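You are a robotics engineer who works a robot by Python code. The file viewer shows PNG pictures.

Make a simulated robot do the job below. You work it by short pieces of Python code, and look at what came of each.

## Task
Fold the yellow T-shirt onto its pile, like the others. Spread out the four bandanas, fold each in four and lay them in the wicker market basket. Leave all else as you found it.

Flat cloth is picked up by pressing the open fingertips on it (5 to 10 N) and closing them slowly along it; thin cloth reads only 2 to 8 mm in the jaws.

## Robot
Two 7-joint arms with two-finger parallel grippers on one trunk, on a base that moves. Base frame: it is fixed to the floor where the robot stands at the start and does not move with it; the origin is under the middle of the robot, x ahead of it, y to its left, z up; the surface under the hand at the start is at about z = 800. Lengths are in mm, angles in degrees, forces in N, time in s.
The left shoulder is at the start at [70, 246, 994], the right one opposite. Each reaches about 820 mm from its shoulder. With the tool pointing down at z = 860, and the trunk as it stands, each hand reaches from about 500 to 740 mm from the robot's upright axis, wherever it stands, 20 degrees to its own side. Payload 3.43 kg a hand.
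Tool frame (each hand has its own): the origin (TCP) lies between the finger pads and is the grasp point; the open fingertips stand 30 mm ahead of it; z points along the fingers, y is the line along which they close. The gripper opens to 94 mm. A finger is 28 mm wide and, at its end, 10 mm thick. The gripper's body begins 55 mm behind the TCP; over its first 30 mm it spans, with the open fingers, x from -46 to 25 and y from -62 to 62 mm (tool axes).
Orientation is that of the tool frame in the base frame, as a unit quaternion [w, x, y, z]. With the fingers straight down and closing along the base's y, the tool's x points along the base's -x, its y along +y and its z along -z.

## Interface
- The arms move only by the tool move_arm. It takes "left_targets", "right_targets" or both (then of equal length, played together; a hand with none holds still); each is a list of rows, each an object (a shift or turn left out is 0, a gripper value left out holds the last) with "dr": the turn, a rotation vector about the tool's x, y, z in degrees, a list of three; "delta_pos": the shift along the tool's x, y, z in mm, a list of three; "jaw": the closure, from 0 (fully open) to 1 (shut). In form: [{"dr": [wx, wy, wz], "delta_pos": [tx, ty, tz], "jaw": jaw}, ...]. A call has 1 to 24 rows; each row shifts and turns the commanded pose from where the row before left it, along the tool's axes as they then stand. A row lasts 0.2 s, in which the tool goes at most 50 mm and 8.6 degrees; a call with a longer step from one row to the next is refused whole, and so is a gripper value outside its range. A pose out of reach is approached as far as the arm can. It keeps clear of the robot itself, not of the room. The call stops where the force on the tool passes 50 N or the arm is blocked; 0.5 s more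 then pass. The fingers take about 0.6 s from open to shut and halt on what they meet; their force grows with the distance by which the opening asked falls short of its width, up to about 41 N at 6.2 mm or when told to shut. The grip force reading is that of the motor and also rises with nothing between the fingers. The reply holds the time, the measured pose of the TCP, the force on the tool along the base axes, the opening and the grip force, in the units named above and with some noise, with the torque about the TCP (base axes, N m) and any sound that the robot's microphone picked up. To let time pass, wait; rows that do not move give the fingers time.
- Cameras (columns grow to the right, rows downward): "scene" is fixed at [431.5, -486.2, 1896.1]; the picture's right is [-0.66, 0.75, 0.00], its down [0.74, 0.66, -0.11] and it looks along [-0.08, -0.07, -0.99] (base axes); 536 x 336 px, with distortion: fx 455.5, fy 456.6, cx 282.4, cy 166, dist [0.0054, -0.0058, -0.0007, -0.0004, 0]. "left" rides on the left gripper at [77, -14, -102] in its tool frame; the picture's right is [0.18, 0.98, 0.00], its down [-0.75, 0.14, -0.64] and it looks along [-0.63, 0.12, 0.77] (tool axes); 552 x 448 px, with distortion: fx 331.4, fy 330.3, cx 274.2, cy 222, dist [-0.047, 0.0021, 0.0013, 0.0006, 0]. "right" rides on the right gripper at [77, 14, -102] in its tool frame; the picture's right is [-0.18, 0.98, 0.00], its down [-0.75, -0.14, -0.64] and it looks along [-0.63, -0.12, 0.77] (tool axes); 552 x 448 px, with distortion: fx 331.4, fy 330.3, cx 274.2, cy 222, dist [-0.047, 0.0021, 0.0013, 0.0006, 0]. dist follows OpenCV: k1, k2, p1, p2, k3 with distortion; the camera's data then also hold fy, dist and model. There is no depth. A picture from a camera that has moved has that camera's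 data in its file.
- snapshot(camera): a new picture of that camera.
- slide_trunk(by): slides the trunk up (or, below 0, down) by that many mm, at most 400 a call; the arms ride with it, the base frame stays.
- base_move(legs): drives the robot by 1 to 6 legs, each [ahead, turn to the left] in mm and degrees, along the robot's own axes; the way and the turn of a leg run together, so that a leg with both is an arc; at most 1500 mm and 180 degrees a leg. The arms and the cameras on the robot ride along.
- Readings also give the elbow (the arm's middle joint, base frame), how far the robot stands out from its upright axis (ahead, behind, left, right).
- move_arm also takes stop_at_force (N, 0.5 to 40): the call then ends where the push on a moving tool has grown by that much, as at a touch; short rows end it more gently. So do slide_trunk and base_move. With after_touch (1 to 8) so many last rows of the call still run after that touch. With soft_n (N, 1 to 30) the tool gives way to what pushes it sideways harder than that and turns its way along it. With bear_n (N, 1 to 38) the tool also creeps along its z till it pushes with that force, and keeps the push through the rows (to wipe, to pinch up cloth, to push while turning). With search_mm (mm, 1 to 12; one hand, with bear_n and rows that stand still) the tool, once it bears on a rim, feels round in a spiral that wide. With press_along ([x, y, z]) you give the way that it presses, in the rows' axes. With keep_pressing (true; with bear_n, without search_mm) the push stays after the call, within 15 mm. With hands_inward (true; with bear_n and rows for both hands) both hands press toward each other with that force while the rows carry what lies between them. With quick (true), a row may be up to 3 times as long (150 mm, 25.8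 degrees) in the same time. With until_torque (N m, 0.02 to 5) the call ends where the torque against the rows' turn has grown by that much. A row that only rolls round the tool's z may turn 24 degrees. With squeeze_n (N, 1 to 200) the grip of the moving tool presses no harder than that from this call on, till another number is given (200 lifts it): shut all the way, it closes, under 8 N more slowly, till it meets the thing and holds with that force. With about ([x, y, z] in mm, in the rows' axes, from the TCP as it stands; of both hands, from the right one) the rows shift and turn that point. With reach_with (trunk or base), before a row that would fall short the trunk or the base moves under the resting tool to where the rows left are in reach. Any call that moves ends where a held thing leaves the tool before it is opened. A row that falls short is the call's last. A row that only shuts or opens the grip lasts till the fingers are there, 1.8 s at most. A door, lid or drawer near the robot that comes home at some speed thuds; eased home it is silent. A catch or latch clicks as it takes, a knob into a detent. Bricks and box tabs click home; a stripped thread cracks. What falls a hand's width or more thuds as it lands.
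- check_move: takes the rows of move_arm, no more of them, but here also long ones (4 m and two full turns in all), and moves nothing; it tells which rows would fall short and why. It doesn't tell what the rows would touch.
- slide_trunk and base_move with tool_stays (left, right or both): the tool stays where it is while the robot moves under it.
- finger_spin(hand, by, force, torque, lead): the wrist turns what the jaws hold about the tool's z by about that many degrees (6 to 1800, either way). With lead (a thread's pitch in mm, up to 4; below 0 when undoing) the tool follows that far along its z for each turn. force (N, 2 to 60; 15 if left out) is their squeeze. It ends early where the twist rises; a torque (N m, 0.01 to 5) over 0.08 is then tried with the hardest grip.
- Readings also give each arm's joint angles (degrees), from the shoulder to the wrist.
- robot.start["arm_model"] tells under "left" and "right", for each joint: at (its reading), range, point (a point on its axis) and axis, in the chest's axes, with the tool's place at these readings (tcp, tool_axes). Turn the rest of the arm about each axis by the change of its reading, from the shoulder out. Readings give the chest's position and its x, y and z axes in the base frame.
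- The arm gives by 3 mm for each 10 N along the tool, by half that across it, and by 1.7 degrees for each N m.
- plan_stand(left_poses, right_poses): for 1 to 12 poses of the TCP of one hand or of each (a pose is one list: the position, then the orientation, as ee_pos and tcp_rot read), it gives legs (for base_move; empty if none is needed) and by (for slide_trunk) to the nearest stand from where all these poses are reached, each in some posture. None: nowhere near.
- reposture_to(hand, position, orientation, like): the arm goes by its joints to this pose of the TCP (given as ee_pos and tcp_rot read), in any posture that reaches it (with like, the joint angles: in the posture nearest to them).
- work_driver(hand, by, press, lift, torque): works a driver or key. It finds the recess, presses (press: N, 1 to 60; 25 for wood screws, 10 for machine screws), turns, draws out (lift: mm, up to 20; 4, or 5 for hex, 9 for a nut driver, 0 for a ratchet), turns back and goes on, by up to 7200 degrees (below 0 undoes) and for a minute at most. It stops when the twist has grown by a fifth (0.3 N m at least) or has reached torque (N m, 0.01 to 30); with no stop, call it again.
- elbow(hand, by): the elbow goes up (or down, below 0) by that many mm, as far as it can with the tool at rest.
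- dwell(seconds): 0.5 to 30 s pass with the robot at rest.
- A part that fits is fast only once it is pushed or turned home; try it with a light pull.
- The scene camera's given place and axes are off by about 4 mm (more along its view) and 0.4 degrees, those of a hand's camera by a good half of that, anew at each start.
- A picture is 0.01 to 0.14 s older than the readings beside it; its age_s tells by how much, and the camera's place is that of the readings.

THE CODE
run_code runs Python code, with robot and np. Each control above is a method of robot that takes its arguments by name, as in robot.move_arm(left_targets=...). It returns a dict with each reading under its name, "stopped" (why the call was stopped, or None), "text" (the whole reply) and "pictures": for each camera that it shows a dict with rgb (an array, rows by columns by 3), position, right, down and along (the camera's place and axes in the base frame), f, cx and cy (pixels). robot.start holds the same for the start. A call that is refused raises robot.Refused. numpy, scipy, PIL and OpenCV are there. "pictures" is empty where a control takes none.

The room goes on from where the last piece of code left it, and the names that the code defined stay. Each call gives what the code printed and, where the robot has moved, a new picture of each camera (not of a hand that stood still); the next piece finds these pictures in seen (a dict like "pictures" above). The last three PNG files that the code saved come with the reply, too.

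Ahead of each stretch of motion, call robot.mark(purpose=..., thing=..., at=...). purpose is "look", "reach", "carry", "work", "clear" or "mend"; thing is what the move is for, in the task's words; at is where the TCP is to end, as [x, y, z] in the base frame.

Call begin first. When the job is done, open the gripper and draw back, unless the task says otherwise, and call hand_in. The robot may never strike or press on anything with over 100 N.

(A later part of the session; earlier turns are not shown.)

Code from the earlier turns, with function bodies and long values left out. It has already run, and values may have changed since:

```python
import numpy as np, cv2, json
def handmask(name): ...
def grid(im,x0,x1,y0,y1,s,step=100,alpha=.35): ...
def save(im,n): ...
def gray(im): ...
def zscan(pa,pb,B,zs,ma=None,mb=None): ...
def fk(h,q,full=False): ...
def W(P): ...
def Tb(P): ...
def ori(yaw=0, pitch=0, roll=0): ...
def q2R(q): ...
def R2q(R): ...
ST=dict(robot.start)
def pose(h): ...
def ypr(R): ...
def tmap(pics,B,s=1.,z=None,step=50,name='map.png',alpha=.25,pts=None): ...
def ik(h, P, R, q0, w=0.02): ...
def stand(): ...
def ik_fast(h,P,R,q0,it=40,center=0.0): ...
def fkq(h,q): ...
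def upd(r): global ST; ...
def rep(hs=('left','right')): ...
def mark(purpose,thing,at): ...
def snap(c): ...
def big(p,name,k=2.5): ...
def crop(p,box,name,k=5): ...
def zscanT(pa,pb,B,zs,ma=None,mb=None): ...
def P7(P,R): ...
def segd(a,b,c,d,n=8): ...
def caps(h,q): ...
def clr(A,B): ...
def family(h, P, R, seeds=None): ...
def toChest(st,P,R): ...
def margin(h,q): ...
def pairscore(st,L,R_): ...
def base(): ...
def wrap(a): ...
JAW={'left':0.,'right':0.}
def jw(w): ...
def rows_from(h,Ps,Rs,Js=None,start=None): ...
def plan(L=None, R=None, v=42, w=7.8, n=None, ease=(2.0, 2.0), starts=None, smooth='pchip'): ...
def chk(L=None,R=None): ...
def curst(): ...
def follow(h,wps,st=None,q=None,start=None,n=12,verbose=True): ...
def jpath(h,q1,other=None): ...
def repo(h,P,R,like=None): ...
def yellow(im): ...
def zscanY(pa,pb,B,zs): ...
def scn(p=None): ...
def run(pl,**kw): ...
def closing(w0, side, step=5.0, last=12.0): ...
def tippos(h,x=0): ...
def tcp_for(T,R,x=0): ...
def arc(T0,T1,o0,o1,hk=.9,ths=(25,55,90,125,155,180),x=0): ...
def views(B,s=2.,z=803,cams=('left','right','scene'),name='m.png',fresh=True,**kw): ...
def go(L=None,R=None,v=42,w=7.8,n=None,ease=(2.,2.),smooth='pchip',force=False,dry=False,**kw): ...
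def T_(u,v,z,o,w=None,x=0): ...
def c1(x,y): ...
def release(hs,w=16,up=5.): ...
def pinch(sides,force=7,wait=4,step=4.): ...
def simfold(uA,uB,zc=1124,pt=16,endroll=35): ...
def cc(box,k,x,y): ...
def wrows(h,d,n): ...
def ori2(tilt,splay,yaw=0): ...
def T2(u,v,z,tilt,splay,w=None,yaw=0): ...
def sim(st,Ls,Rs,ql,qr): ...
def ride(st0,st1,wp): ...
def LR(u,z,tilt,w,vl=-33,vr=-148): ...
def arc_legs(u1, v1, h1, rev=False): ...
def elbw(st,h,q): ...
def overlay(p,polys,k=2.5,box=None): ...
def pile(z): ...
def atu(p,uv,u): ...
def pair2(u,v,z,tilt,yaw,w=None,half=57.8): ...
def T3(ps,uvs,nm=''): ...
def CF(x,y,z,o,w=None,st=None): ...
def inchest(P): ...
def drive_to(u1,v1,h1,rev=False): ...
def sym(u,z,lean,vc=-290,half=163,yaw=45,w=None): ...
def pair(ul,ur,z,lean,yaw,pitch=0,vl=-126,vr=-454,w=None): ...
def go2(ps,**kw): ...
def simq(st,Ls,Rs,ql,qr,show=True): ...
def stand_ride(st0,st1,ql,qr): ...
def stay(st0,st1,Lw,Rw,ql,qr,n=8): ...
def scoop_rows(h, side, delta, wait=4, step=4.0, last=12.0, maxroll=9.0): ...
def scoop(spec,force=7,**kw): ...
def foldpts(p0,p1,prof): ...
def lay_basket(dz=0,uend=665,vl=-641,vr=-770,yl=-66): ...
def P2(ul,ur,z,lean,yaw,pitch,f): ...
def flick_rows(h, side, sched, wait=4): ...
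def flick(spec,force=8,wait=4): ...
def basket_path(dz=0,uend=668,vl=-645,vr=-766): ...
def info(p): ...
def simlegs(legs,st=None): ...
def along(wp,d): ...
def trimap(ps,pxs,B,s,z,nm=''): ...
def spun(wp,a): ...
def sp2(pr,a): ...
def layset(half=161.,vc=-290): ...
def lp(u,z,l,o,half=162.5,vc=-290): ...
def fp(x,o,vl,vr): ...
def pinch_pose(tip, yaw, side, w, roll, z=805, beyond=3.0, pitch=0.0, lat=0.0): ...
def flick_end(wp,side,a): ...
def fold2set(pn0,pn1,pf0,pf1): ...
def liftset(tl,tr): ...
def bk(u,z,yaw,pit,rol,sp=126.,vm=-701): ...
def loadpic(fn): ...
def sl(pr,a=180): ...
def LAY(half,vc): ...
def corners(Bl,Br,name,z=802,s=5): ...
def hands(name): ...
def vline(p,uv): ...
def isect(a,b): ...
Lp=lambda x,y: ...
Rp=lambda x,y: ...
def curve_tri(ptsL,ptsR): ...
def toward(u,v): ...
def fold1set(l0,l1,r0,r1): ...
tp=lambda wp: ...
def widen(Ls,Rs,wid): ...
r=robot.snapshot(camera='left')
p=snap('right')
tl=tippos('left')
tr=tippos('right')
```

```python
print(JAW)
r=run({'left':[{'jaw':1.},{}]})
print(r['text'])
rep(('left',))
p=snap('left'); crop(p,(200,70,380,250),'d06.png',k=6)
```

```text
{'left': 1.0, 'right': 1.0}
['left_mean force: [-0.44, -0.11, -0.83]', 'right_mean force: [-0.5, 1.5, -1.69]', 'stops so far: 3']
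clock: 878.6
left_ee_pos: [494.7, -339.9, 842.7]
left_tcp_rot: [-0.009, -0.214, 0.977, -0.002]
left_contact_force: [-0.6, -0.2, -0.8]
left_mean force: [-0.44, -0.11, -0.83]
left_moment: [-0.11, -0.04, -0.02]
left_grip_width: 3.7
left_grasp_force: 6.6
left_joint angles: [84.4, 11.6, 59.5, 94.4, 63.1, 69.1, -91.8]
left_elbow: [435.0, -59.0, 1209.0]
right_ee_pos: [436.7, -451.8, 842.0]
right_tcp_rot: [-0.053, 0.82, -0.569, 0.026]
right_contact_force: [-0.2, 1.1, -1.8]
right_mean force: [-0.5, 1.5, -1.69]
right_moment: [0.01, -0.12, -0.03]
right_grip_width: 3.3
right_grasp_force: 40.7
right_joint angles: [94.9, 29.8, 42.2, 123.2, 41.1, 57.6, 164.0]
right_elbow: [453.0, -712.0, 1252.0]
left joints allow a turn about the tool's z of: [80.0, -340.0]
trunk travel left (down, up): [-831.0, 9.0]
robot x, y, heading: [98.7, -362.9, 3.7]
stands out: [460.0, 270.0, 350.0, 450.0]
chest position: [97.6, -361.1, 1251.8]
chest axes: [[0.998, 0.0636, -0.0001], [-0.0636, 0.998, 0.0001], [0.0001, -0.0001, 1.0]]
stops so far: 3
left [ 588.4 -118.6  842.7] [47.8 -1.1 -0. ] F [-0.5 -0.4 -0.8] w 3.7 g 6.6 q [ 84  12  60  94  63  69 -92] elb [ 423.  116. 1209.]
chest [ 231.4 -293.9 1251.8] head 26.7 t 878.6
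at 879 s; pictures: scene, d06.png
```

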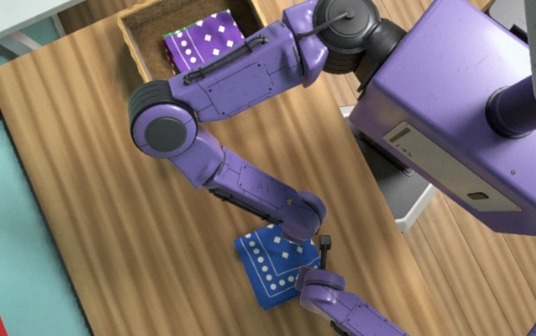

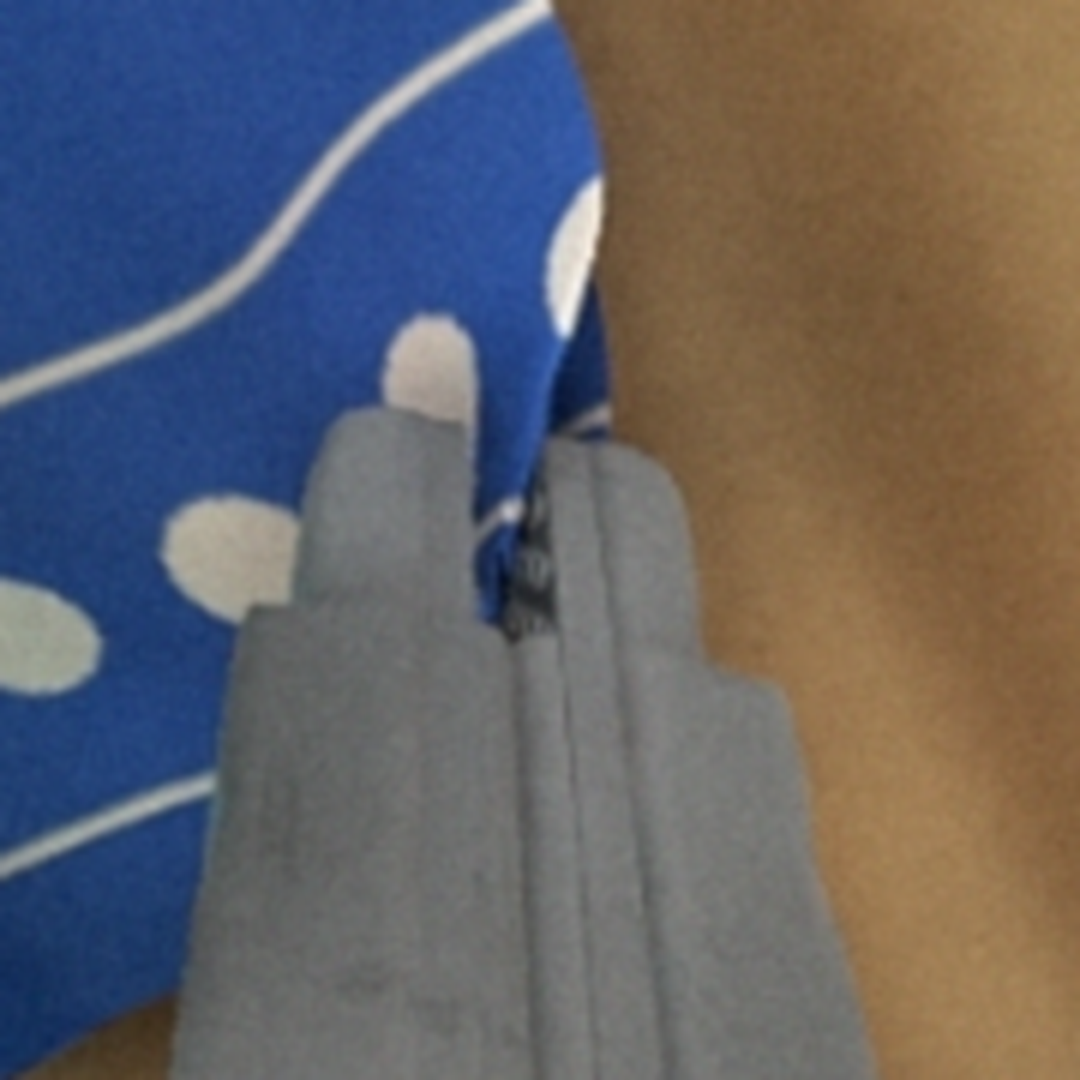

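```python
tl=tippos('left'); tr=tippos('right')
vm=(tl[1]+tr[1])/2; sp=abs(tl[1]-tr[1])+1.5; print(vm,sp)
go([T_(593,vm+sp/2,832,(50,-3,-3)),T_(604,vm+sp/2,866,(56,-6,-3))],[T_(587,vm-sp/2,832,(-227,3,-7)),T_(601,vm-sp/2,866,(-231,6,-6))],v=16,ease=(1,1))
rep()
hands('d07.png')
```

```text
-180.20797159585652 123.97787251474564
['stops so far: 3']
left [ 603.9 -115.   895.5] [56.  -6.1 -3. ] F [-0.1 -0.6 -0.6] w 3.7 g 7.3 q [ 88  17  65  97  70  71 -91] elb [ 409.  139. 1227.]
right [ 600.7 -246.1  895.7] [129.1   6.   -6. ] F [-1.   2.1 -2.7] w 3.3 g 41.0 q [100  42  47 128  51  58 154] elb [ 690. -535. 1273.]
chest [ 231.6 -293.6 1251.8] head 26.7 t 880.2
at 880 s; pictures: scene, right, left, d07.png
```

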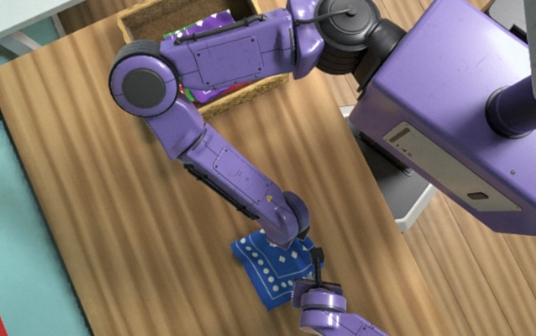

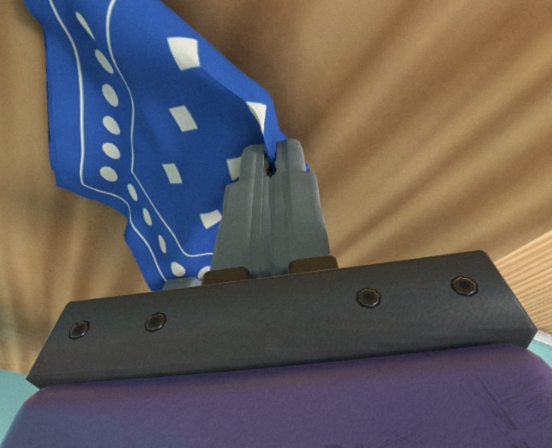

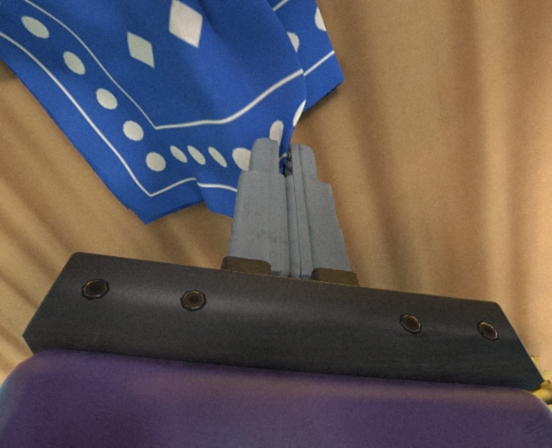

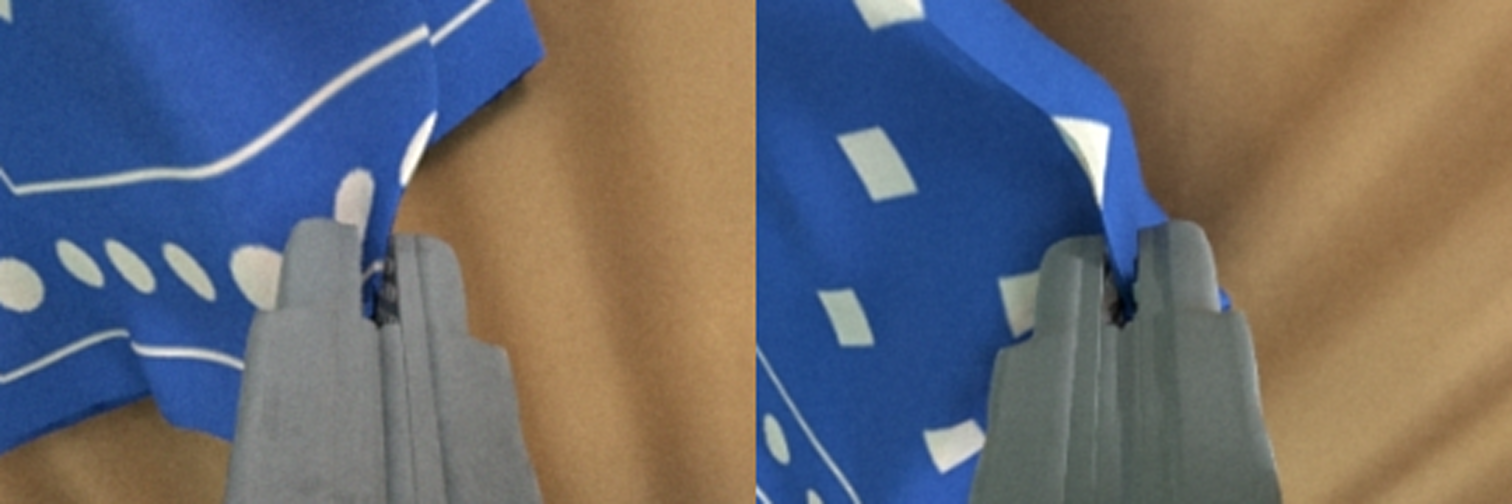

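```python
B=(520,780,-300,-60)
a=tmap([('left',snap('left'))],B,3,z=803,name=None)
b=tmap([('right',snap('right'))],B,3,z=803,name=None)
save(np.hstack([grid(x,*B,3,20,.2) for x in (a,b)]),'d08.png')
```

```text
at 880 s; pictures: d08.png
```

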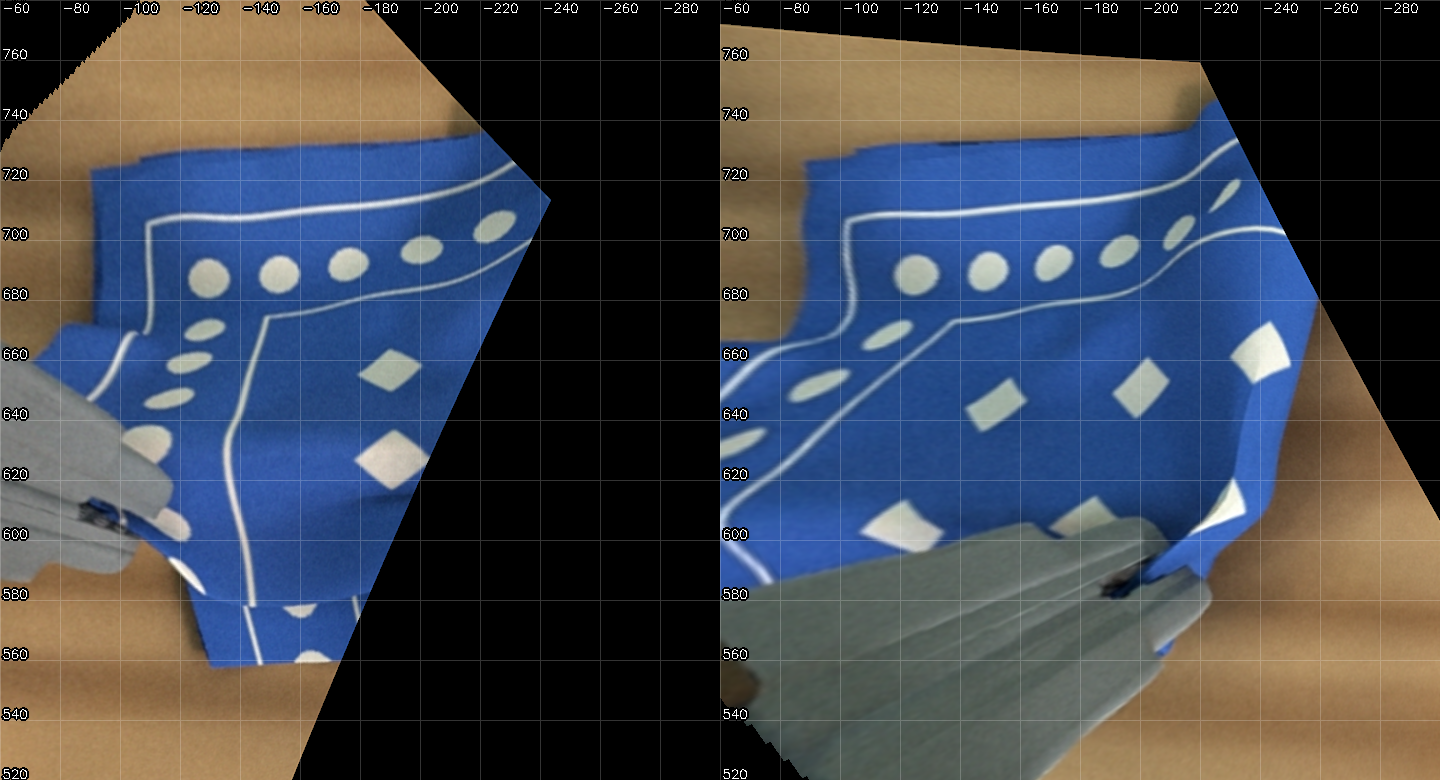

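```python
Ls=[T_(599,-134,850,(56,-4,-2)),T_(594,-150,822,(55,-2,0))]
Rs=[T_(598,-255,848,(-229,4,-6)),T_(594,-269,819,(-226,2,-7))]
ql=np.array(ST['left_joint angles']); qr=np.array(ST['right_joint angles'])
ql,qr,e,c=simq(curst(),Ls+[T_(592,-154,808,(55,-1,0))],Rs+[T_(594,-271,806,(-225,1,-7))],ql,qr); print(e,c)
if c>=0 and e<3:
    mark('mend','blue bandana',[592,-154,838])
    go(Ls,Rs,v=14,ease=(1,1))
    rep(); print(tippos('left'),tippos('right'))
    B=(520,780,-320,-80)
    a=tmap([('left',snap('left'))],B,3,z=803,name=None)
    b=tmap([('right',snap('right'))],B,3,z=803,name=None)
    save(np.hstack([grid(x,*B,3,20,.2) for x in (a,b)]),'d09.png')
```

```text
[ 599. -132.  880.] [ 86  13  64  96  67  71 -86] 0 | [ 597. -259.  878.] [ 99  41  44 128  47  58 155] 0 clr 5
[ 595. -149.  852.] [ 84   8  62  92  64  71 -84] 0 | [ 592. -272.  849.] [ 95  39  41 127  39  58 158] 0 clr -6
[ 592. -154.  838.] [ 82   6  61  91  62  70 -82] 0 | [ 592. -274.  836.] [ 94  38  41 125  37  57 158] 0 clr -10
0.02263206961293223 -10.065225730361753
at 880 s; pictures: none, as the robot has not moved
```

```python
ql0=np.array(ST['left_joint angles']); qr0=np.array(ST['right_joint angles'])
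for ro in [(-226,8,-7),(-226,10,-2),(-226,8,-12),(-232,10,-7),(-220,10,-7),(-226,14,-7)]:
    for lo in [(55,-1,1),(50,-1,1)]:
        ql,qr,e,c=simq(curst(),[T_(599,-134,850,(56,-4,-2)),T_(592,-154,805,lo)],[T_(598,-255,848,(-229,8,-6)),T_(594,-271,808,ro)],ql0,qr0,show=False)
        print(ro,lo,round(e,1),round(c),qr.round())
```

```text
(-226, 8, -7) (55, -1, 1) 0.0 2 [ 93.  45.  42. 125.  41.  50. 154.]
(-226, 8, -7) (50, -1, 1) 0.0 7 [ 93.  45.  42. 125.  41.  50. 154.]
(-226, 10, -2) (55, -1, 1) 0.0 4 [ 94.  44.  42. 122.  55.  48. 145.]
(-226, 10, -2) (50, -1, 1) 0.0 10 [ 94.  44.  42. 122.  55.  48. 145.]
(-226, 8, -12) (55, -1, 1) 0.1 6 [ 91.  47.  41. 128.  29.  51. 161.]
(-226, 8, -12) (50, -1, 1) 0.1 11 [ 91.  47.  41. 128.  29.  51. 161.]
(-232, 10, -7) (55, -1, 1) 0.0 5 [ 91.  47.  43. 125.  40.  49. 160.]
(-232, 10, -7) (50, -1, 1) 0.0 10 [ 91.  47.  43. 125.  40.  49. 160.]
(-220, 10, -7) (55, -1, 1) 0.0 7 [ 94.  45.  41. 124.  47.  45. 146.]
(-220, 10, -7) (50, -1, 1) 0.0 12 [ 94.  45.  41. 124.  47.  45. 146.]
(-226, 14, -7) (55, -1, 1) 0.1 13 [ 92.  49.  42. 124.  48.  42. 149.]
(-226, 14, -7) (50, -1, 1) 0.1 13 [ 92.  49.  42. 124.  48.  42. 149.]
at 880 s; pictures: none, as the robot has not moved
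```

```python
Ls=[T_(599,-134,850,(55,-5,-2)),T_(594,-149,822,(53,-3,0))]
Rs=[T_(598,-255,848,(-228,8,-6)),T_(594,-269,820,(-224,10,-7))]
mark('mend','blue bandana',[592,-154,838])
go(Ls,Rs,v=14,ease=(1,1))
rep(); print(tippos('left'),tippos('right'))
B=(520,780,-320,-80)
a=tmap([('left',snap('left'))],B,3,z=803,name=None)
b=tmap([('right',snap('right'))],B,3,z=803,name=None)
save(np.hstack([grid(x,*B,3,20,.2) for x in (a,b)]),'d09.png')
```

```text
['stops so far: 3']
left [ 595.4 -147.2  852.1] [53.  -3.1 -0.2] F [0.1 0.4 0.2] w 3.7 g 6.2 q [ 84   8  62  92  66  70 -87] elb [ 432.  101. 1206.]
right [ 595.4 -275.7  849.1] [135.9   9.9  -6.8] F [-1.2  0.5 -1.3] w 3.3 g 41.1 q [ 95  47  42 126  46  48 149] elb [ 684. -562. 1247.]
chest [ 231.4 -293.7 1251.8] head 26.7 t 881.9
[ 594.49795638 -148.59411937  822.14539834] [ 594.20729894 -269.58699015  819.7549937 ]
at 882 s; pictures: scene, right, left, d09.png
```

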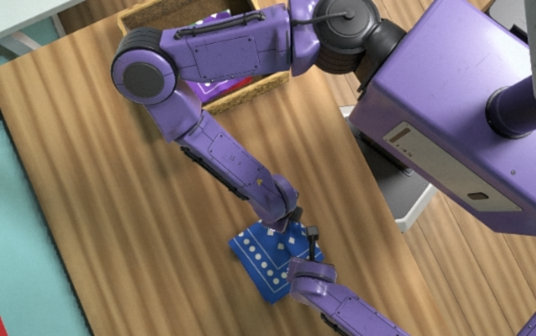

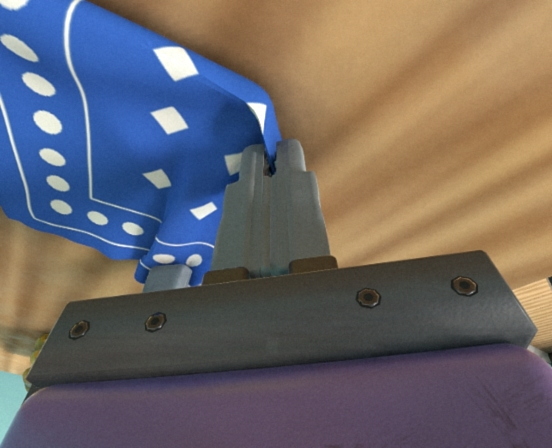

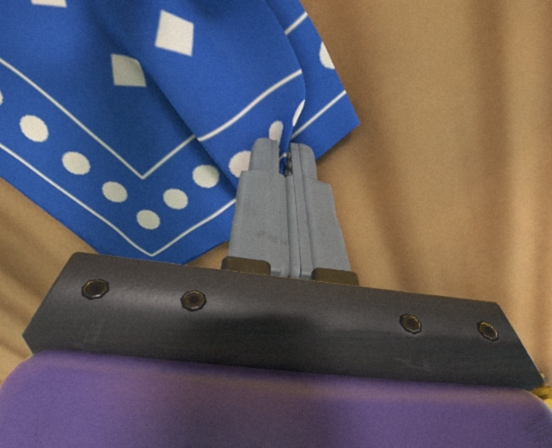

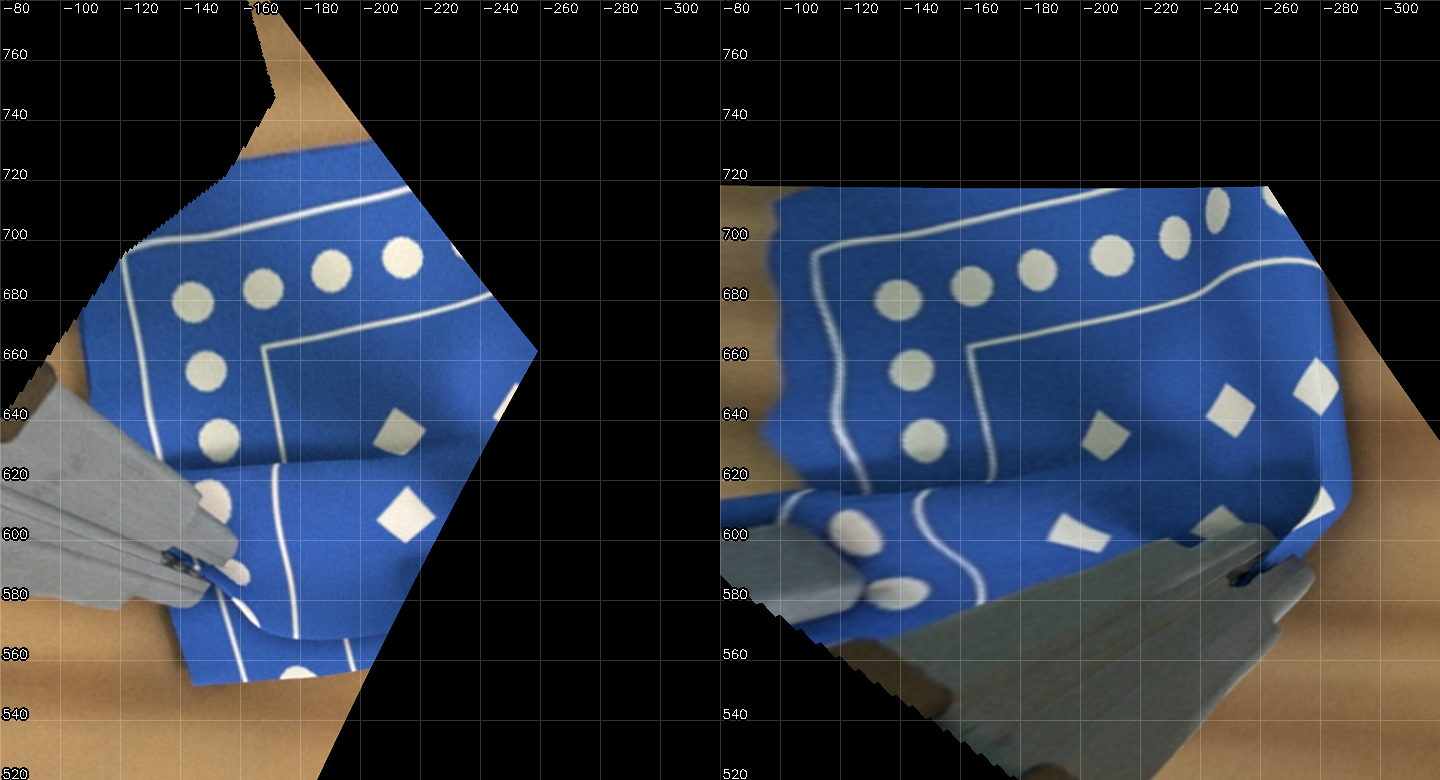

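```python
Ls=[T_(588,-162,815,(55,-2,2)),T_(585,-166,808.5,(55,-1,4))]
Rs=[T_(596,-276,812,(-220,12,-7)),T_(597,-279,806.5,(-218,13,-7))]
ql=np.array(ST['left_joint angles']); qr=np.array(ST['right_joint angles'])
ql,qr,e,c=simq(curst(),Ls,Rs,ql,qr); print(e,c)
assert c>=0 and e<2
go(Ls,Rs,v=9,ease=(1,1))
B=(520,640,-220,-100)
m0=tmap([('left',snap('left'))],B,6,z=802,name=None)
rep(); print(tippos('left'),tippos('right'))
save(grid(m0,*B,6,10,.2),'d10.png')
```

```text
[ 589. -162.  845.] [ 83   5  61  90  65  73 -84] 0 | [ 598. -283.  841.] [ 95  48  40 124  50  43 142] 0 clr 12
[ 587. -167.  838.] [ 82   2  60  88  65  74 -84] 0 | [ 600. -286.  836.] [ 95  48  39 123  53  41 138] 0 clr 10
0.02991214910183759 9.5824623389598
['stops so far: 3']
left [ 586.9 -166.6  838.9] [55.  -0.9  4.1] F [-0.1  0.6  0.6] w 3.7 g 7.2 q [ 83   2  60  88  65  74 -84] elb [ 446.   72. 1200.]
right [ 599.6 -285.5  836.7] [141.7  12.9  -7.3] F [-1.4  0.9  1.9] w 3.7 g 40.6 q [ 95  48  39 124  52  41 139] elb [ 682. -571. 1246.]
chest [ 231.  -293.8 1251.9] head 26.7 t 883.3
[ 584.9166189  -165.73837404  808.97878709] [ 596.7612679  -278.41691095  807.69881451]
at 883 s; pictures: scene, right, left, d10.png
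```

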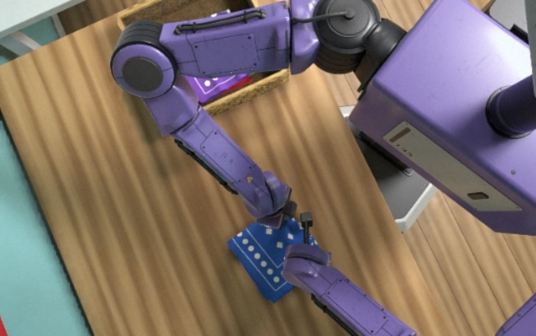

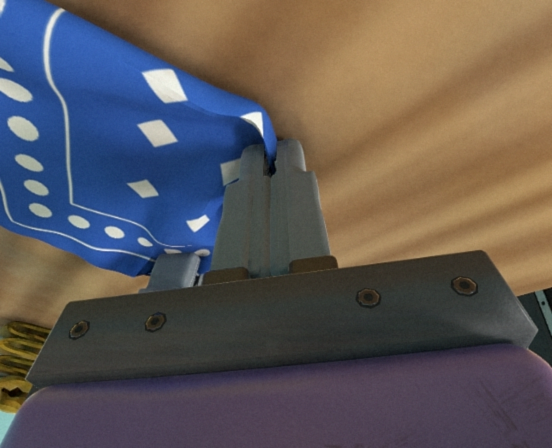

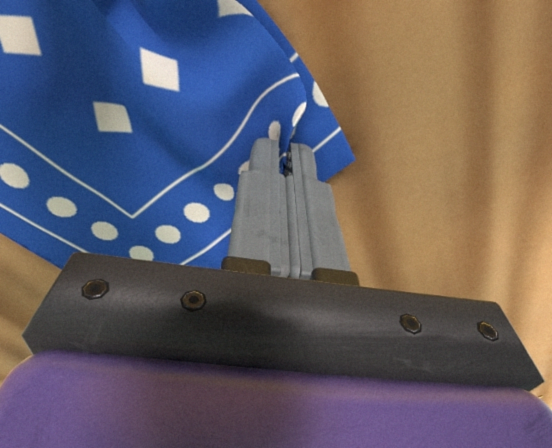

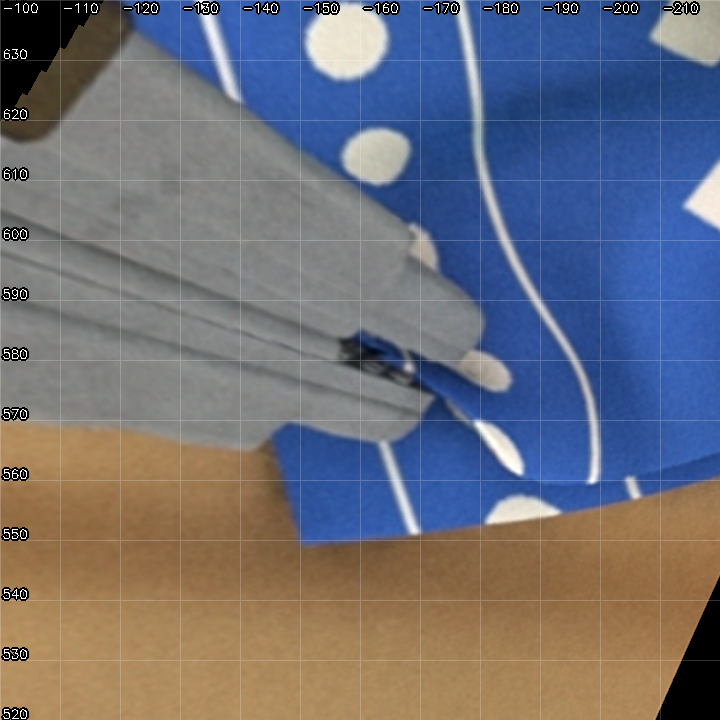

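```python
go([T_(586,-170,808,(55,-1,4))],None,v=6,ease=(0,0))
P,R=pose('left'); piv=P+R@np.array([0,-1.5,30.])
Ps=[];Rs=[];Js=[]
for w,dz in [(13,0.5),(23,1),(33,2),(43,3),(45,5)]:
    Ps.append(piv+np.array([0,0,dz])-R@np.array([0,-w/2,30.])); Rs.append(R); Js.append(jw(w))
run({'left':rows_from('left',Ps,Rs,Js)})
rep(); print(tippos('left'))
B=(520,640,-220,-100)
p=snap('left')
m0=tmap([('left',p)],B,6,z=802,name=None)
save(grid(m0,*B,6,10,.2),'d11.png'); crop(p,(180,60,400,260),'d12.png',k=5)
```

```text
['stops so far: 3']
['stops so far: 3']
left [ 571.1 -159.4  844.2] [55.  -0.9  4. ] F [0.1 0.9 0.1] w 45.9 g 0.0 q [ 84   5  60  93  64  74 -81] elb [ 441.   86. 1207.]
right [ 599.6 -285.6  836.7] [141.7  12.9  -7.3] F [-1.4  0.5  1.2] w 3.7 g 40.4 q [ 95  48  39 124  52  41 139] elb [ 682. -571. 1246.]
chest [ 231.  -293.9 1251.8] head 26.7 t 885.4
[ 569.17041607 -158.60154364  814.27501148]
at 885 s; pictures: scene, left, d11.png, d12.png
```

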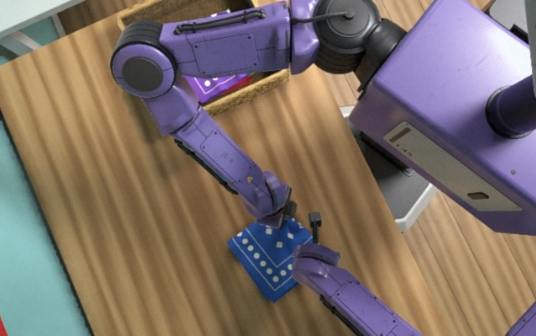

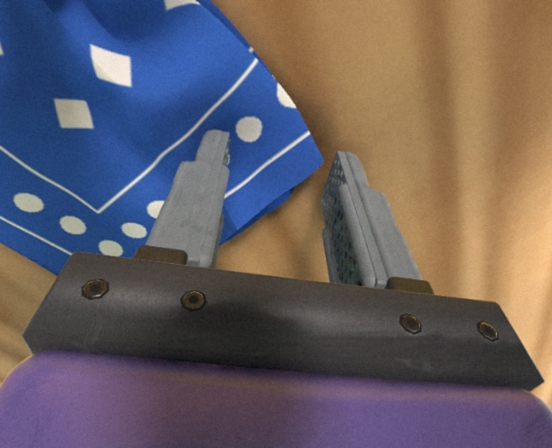

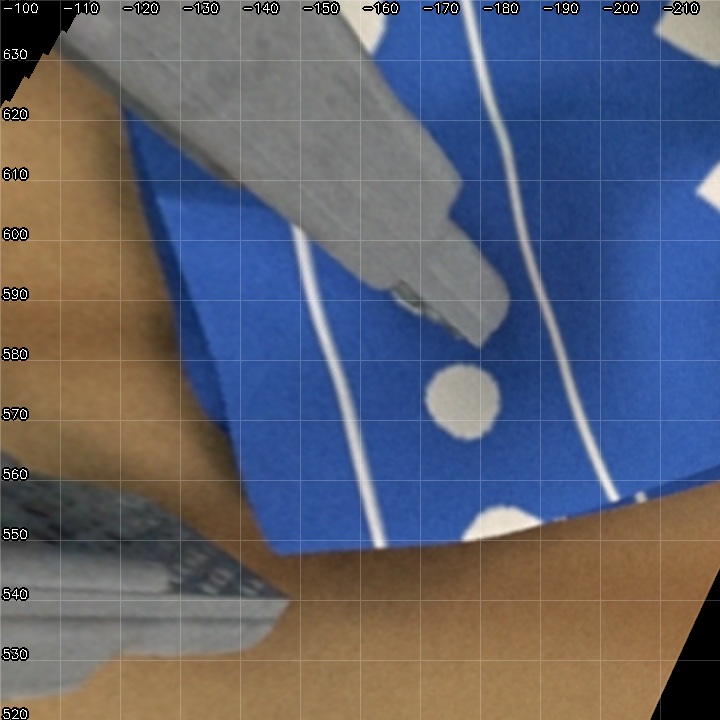

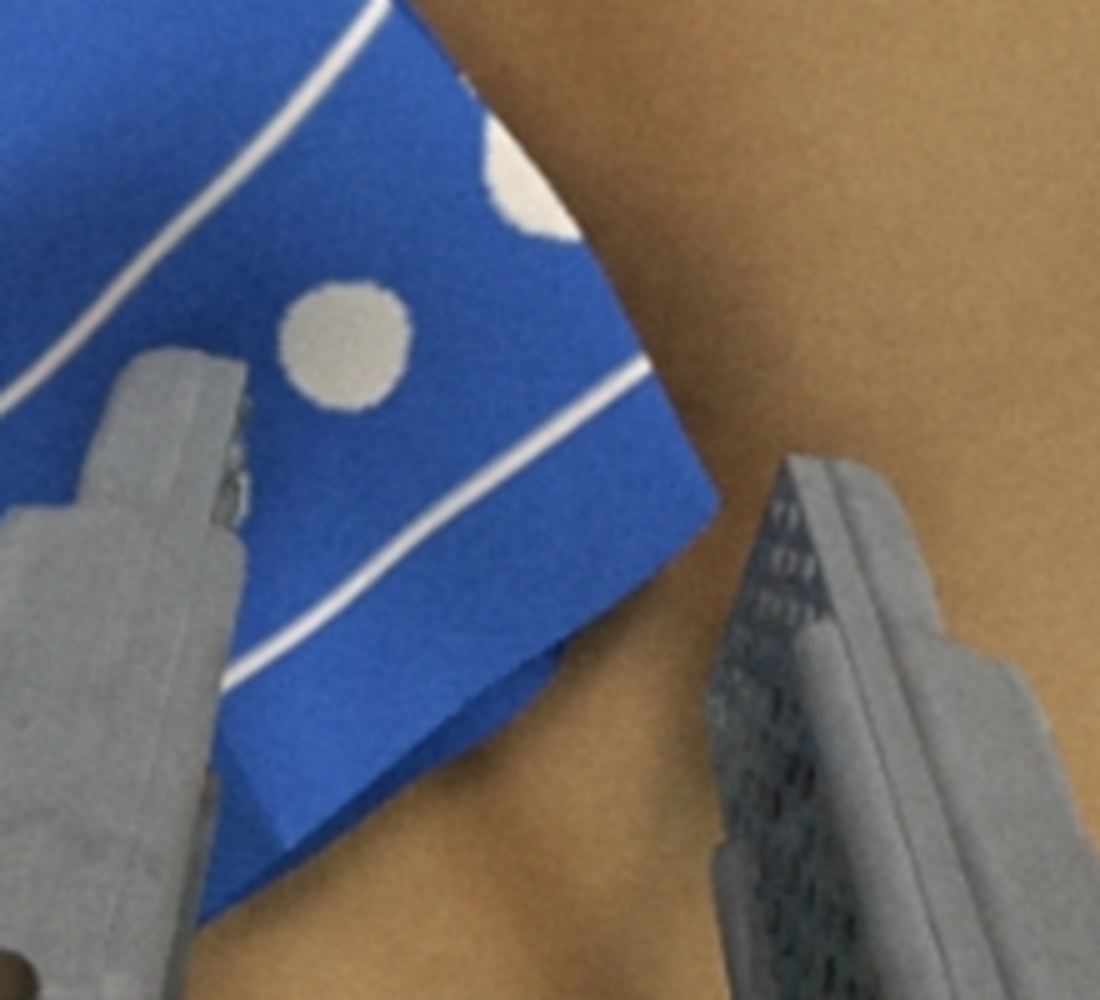

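```python
gl=pinch_pose((546,-147.5),55,-1,43,-7,z=806,beyond=2.5,pitch=-0.5)
CLL=[(39,0.5),(35,1),(31,1.6),(27,2.3),(23,3),(19,3.5),(15,3),(11,1.5),(5,0)]
Pr,Rr=pose('right')
ql=np.array(ST['left_joint angles']); qr=np.array(ST['right_joint angles'])
ql,qr,e,c=simq(curst(),[gl,flick_end(gl,-1,0)],[(Pr,Rr,None)]*2,ql,qr); print(e,c)
assert c>=0 and e<2
mark('mend','blue bandana',gl[0])
go([along(gl,-3),gl],None,v=9,ease=(1,1))
p=snap('left'); crop(p,(180,60,400,260),'d13.png',k=4)
flick({'left':(-1,CLL)})
rep(); print(tippos('left'),tippos('right'))
p=snap('left'); crop(p,(200,70,380,250),'d14.png',k=6)
```

```text
[ 559. -156.  836.] [ 82  12  59 103  52  64 -69] 0 | [ 600. -286.  837.] [ 95  48  39 124  52  41 139] 0 clr 43
[ 574. -167.  838.] [ 82  10  60  99  54  64 -71] 0 | [ 600. -286.  837.] [ 95  48  39 124  52  41 139] 0 clr 28
0.27024079526961503 28.30502660186977
['stops so far: 3']
['left_mean force: [-0.64, 2.65, 6.65]', 'right_mean force: [-0.76, 1.07, 1.77]', 'stops so far: 3']
left [ 574.6 -167.3  833.5] [55.2 -0.5 -7.1] F [-1.6  1.8  7.3] w 3.7 g 12.3 q [ 82   9  59  99  54  63 -70] elb [ 427.  104. 1195.]
right [ 599.2 -285.7  836.9] [141.7  12.9  -7.3] F [-1.   0.6  1.6] w 3.7 g 41.2 q [ 95  48  39 124  52  41 139] elb [ 682. -571. 1246.]
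chest [ 230.3 -294.  1251.9] head 26.7 t 889.8
[ 577.50940498 -169.61673483  803.73345907] [ 596.39333931 -278.5738458   807.89881451]
at 890 s; pictures: scene, left, d13.png, d14.png
```

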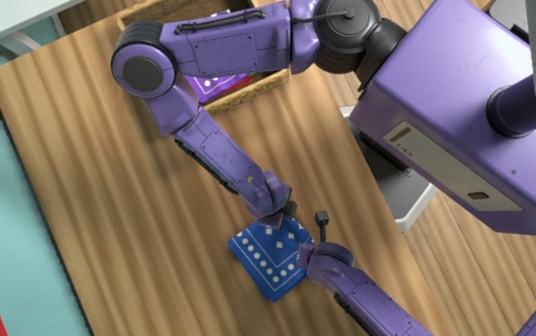

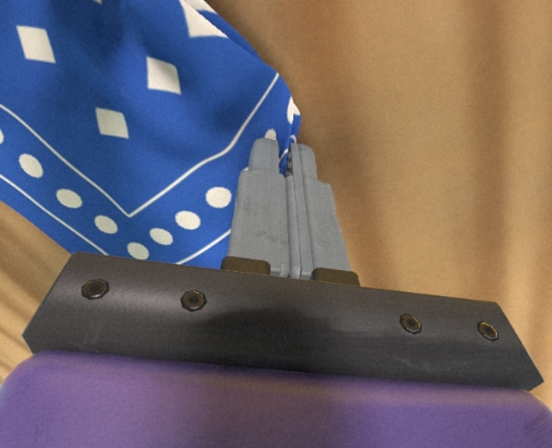

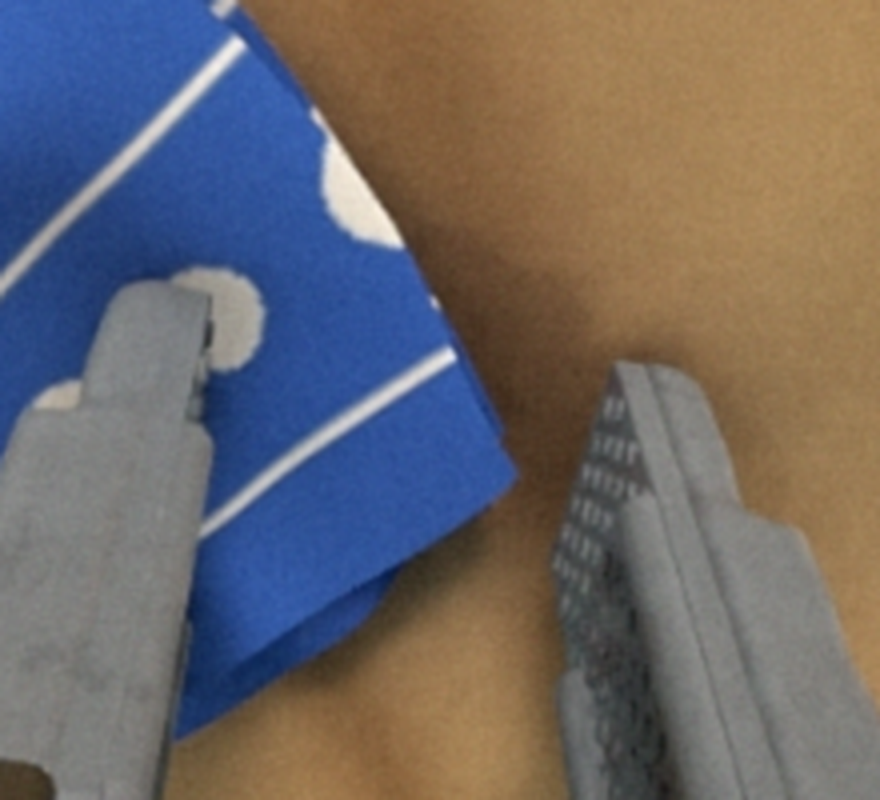

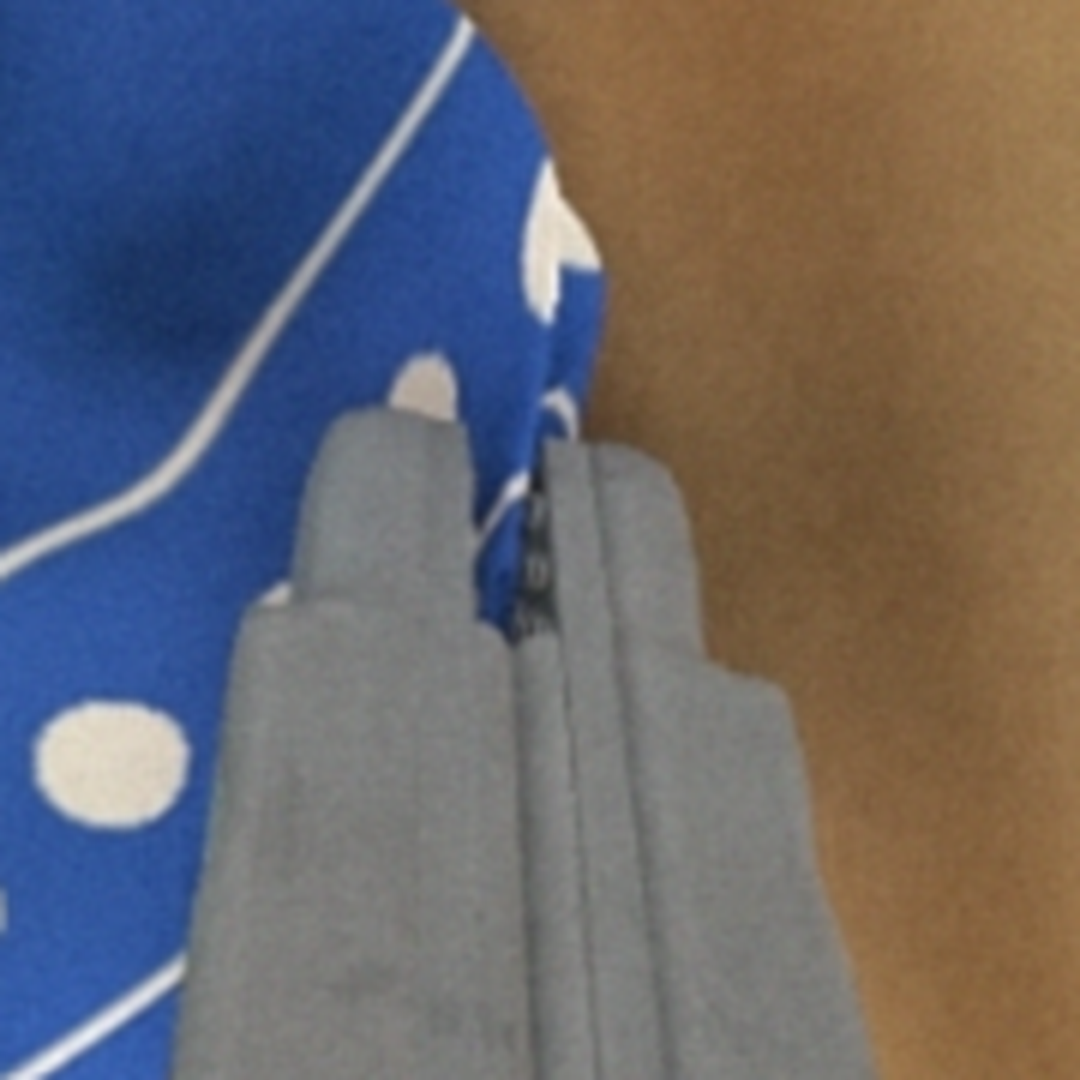

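```python
tl=tippos('left'); tr=tippos('right')
mark('carry','blue bandana',[640,-160,1100])
go([T_(tl[0]+1,tl[1]+3,826,(56,-2,-6))],[T_(tr[0],tr[1],813,(-219,13,-7))],v=10,ease=(1,1))
rep(); print(tippos('left'),tippos('right'))
p=snap('left'); crop(p,(200,60,400,250),'d15.png',k=6)
```

```text
['stops so far: 3']
left [ 576.9 -163.8  853.3] [55.7 -1.8 -5.8] F [ 0.1  0.2 -0.7] w 3.7 g 12.8 q [ 84  10  61 100  58  65 -73] elb [ 427.  110. 1207.]
right [ 600.8 -285.8  841.2] [141.2  13.3  -6.7] F [-1.1  0.3 -1.3] w 3.3 g 40.9 q [ 96  49  39 124  54  41 138] elb [ 682. -574. 1249.]
chest [ 231.6 -293.9 1251.8] head 26.7 t 891.0
[ 578.88766525 -166.27748766  823.46867844] [ 597.66882551 -278.79221431  812.19821355]
at 891 s; pictures: scene, right, left, d15.png
```

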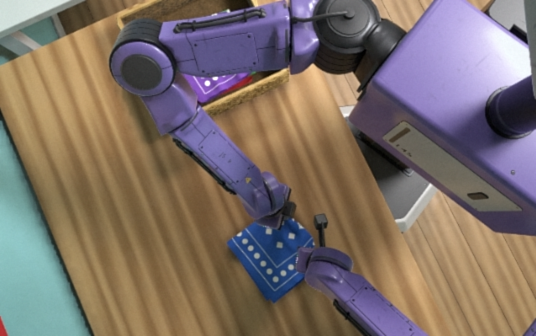

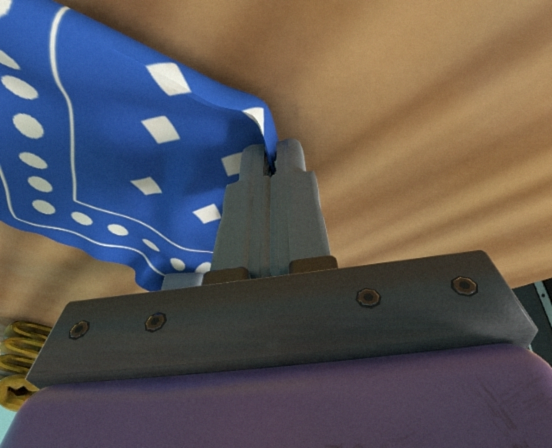

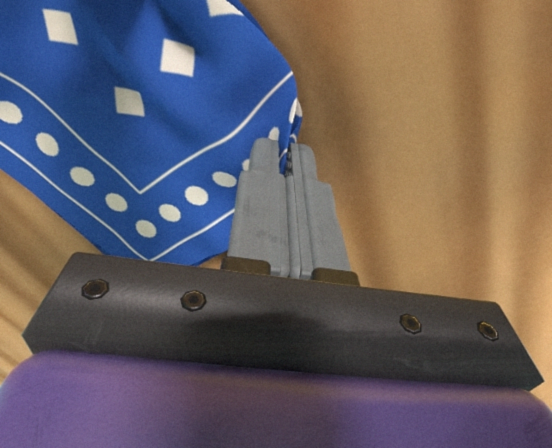

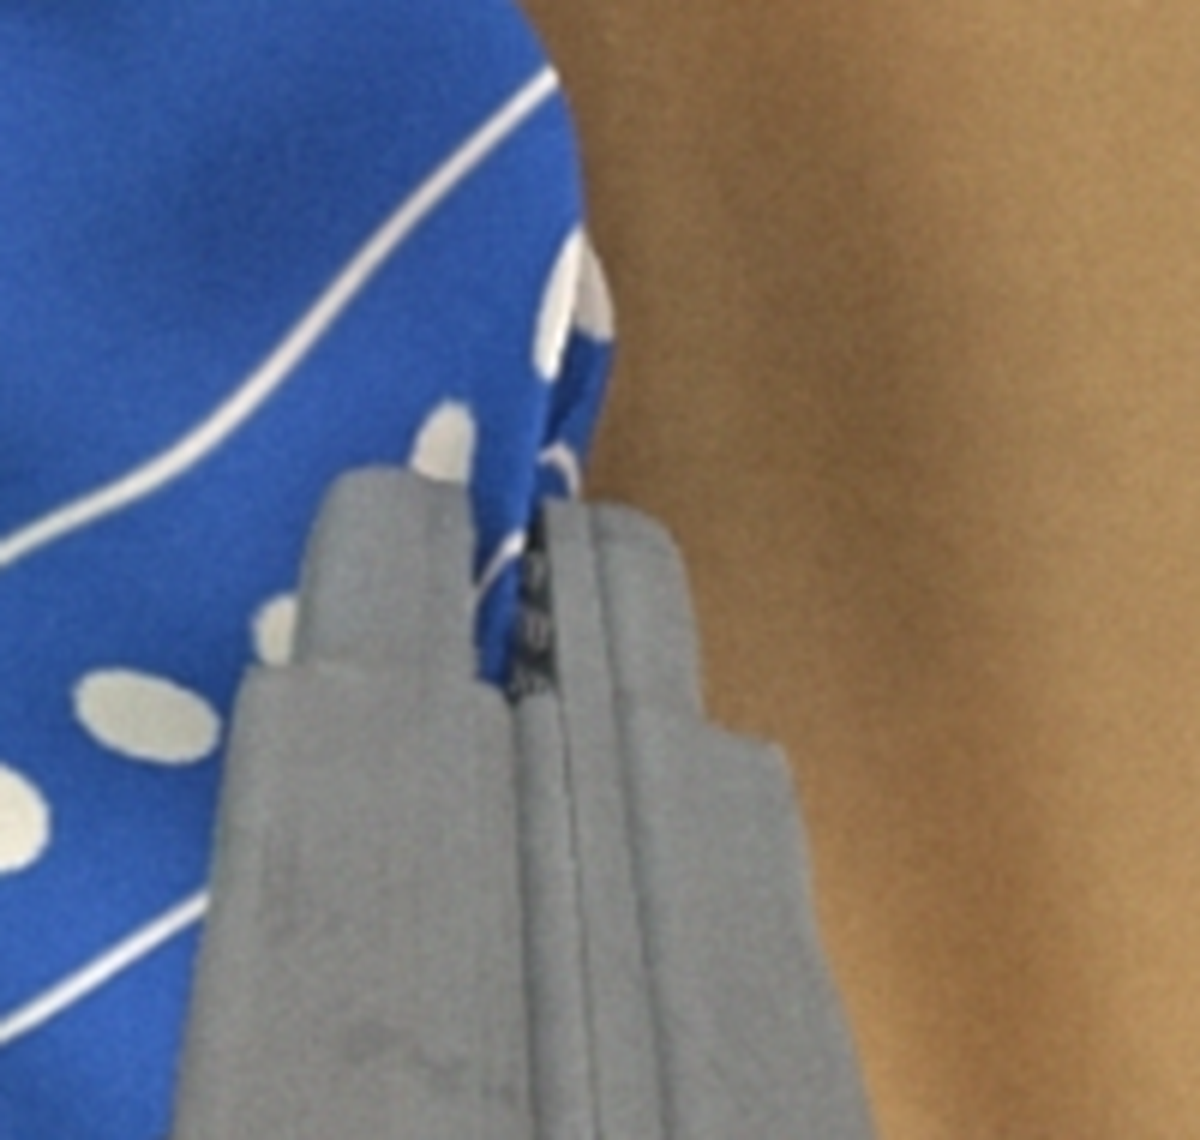

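```python
sp=119.
Lu=[T_(590,-160,860,(62,-7,-5)),T_(628,-146,950,(76,-14,-3)),T_(640,-134,1078,(84,-17,-3))]
Ru=[T_(611,-276,856,(-224,13,-6)),T_(652,-262,950,(-234,15,-4)),T_(667,-250,1078,(-240,17,-4))]
ql=np.array(ST['left_joint angles']); qr=np.array(ST['right_joint angles'])
ql,qr,e,c=simq(curst(),Lu,Ru,ql,qr); print(e,c)
assert c>=0 and e<2
mark('carry','blue bandana',Lu[-1][0])
go(Lu,Ru,v=26,ease=(2,2))
rep(); print(tippos('left'),tippos('right'))
simlegs([[-55,-44],[72,-13]])
```

```text
[ 589. -156.  890.] [ 86  14  66 100  66  68 -76] 0 | [ 614. -283.  885.] [103  52  40 128  60  47 136] 0 clr 36
[ 628. -139.  979.] [ 91  19  75  97  78  76 -77] 0 | [ 655. -269.  979.] [116  58  46 128  78  58 128] 0 clr 40
[ 639. -125. 1107.] [101  23  83  98  86  87 -75] 0 | [ 670. -259. 1107.] [130  62  54 128  90  75 123] 0 clr 50
0.23229634469002436 35.97914530743023
['stops so far: 3']
left [ 639.1 -124.9 1106.6] [ 84.4 -17.3  -2.8] F [ 0.3 -0.2 -0.3] w 3.7 g 12.2 q [102  23  83  98  87  86 -75] elb [ 387.  158. 1306.]
right [ 667.5 -258.4 1106.4] [120.5  17.1  -4.2] F [-0.7  1.  -3.1] w 3.3 g 41.2 q [130  62  54 128  90  75 123] elb [ 632. -641. 1339.]
chest [ 231.4 -293.9 1251.8] head 26.7 t 894.1
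[ 639.70188403 -133.85431287 1077.9869188 ] [ 664.9146642  -249.74579435 1077.80238401]
180 -300 -17.2
245 -328 -30.2
at 894 s; pictures: scene, right, left
```

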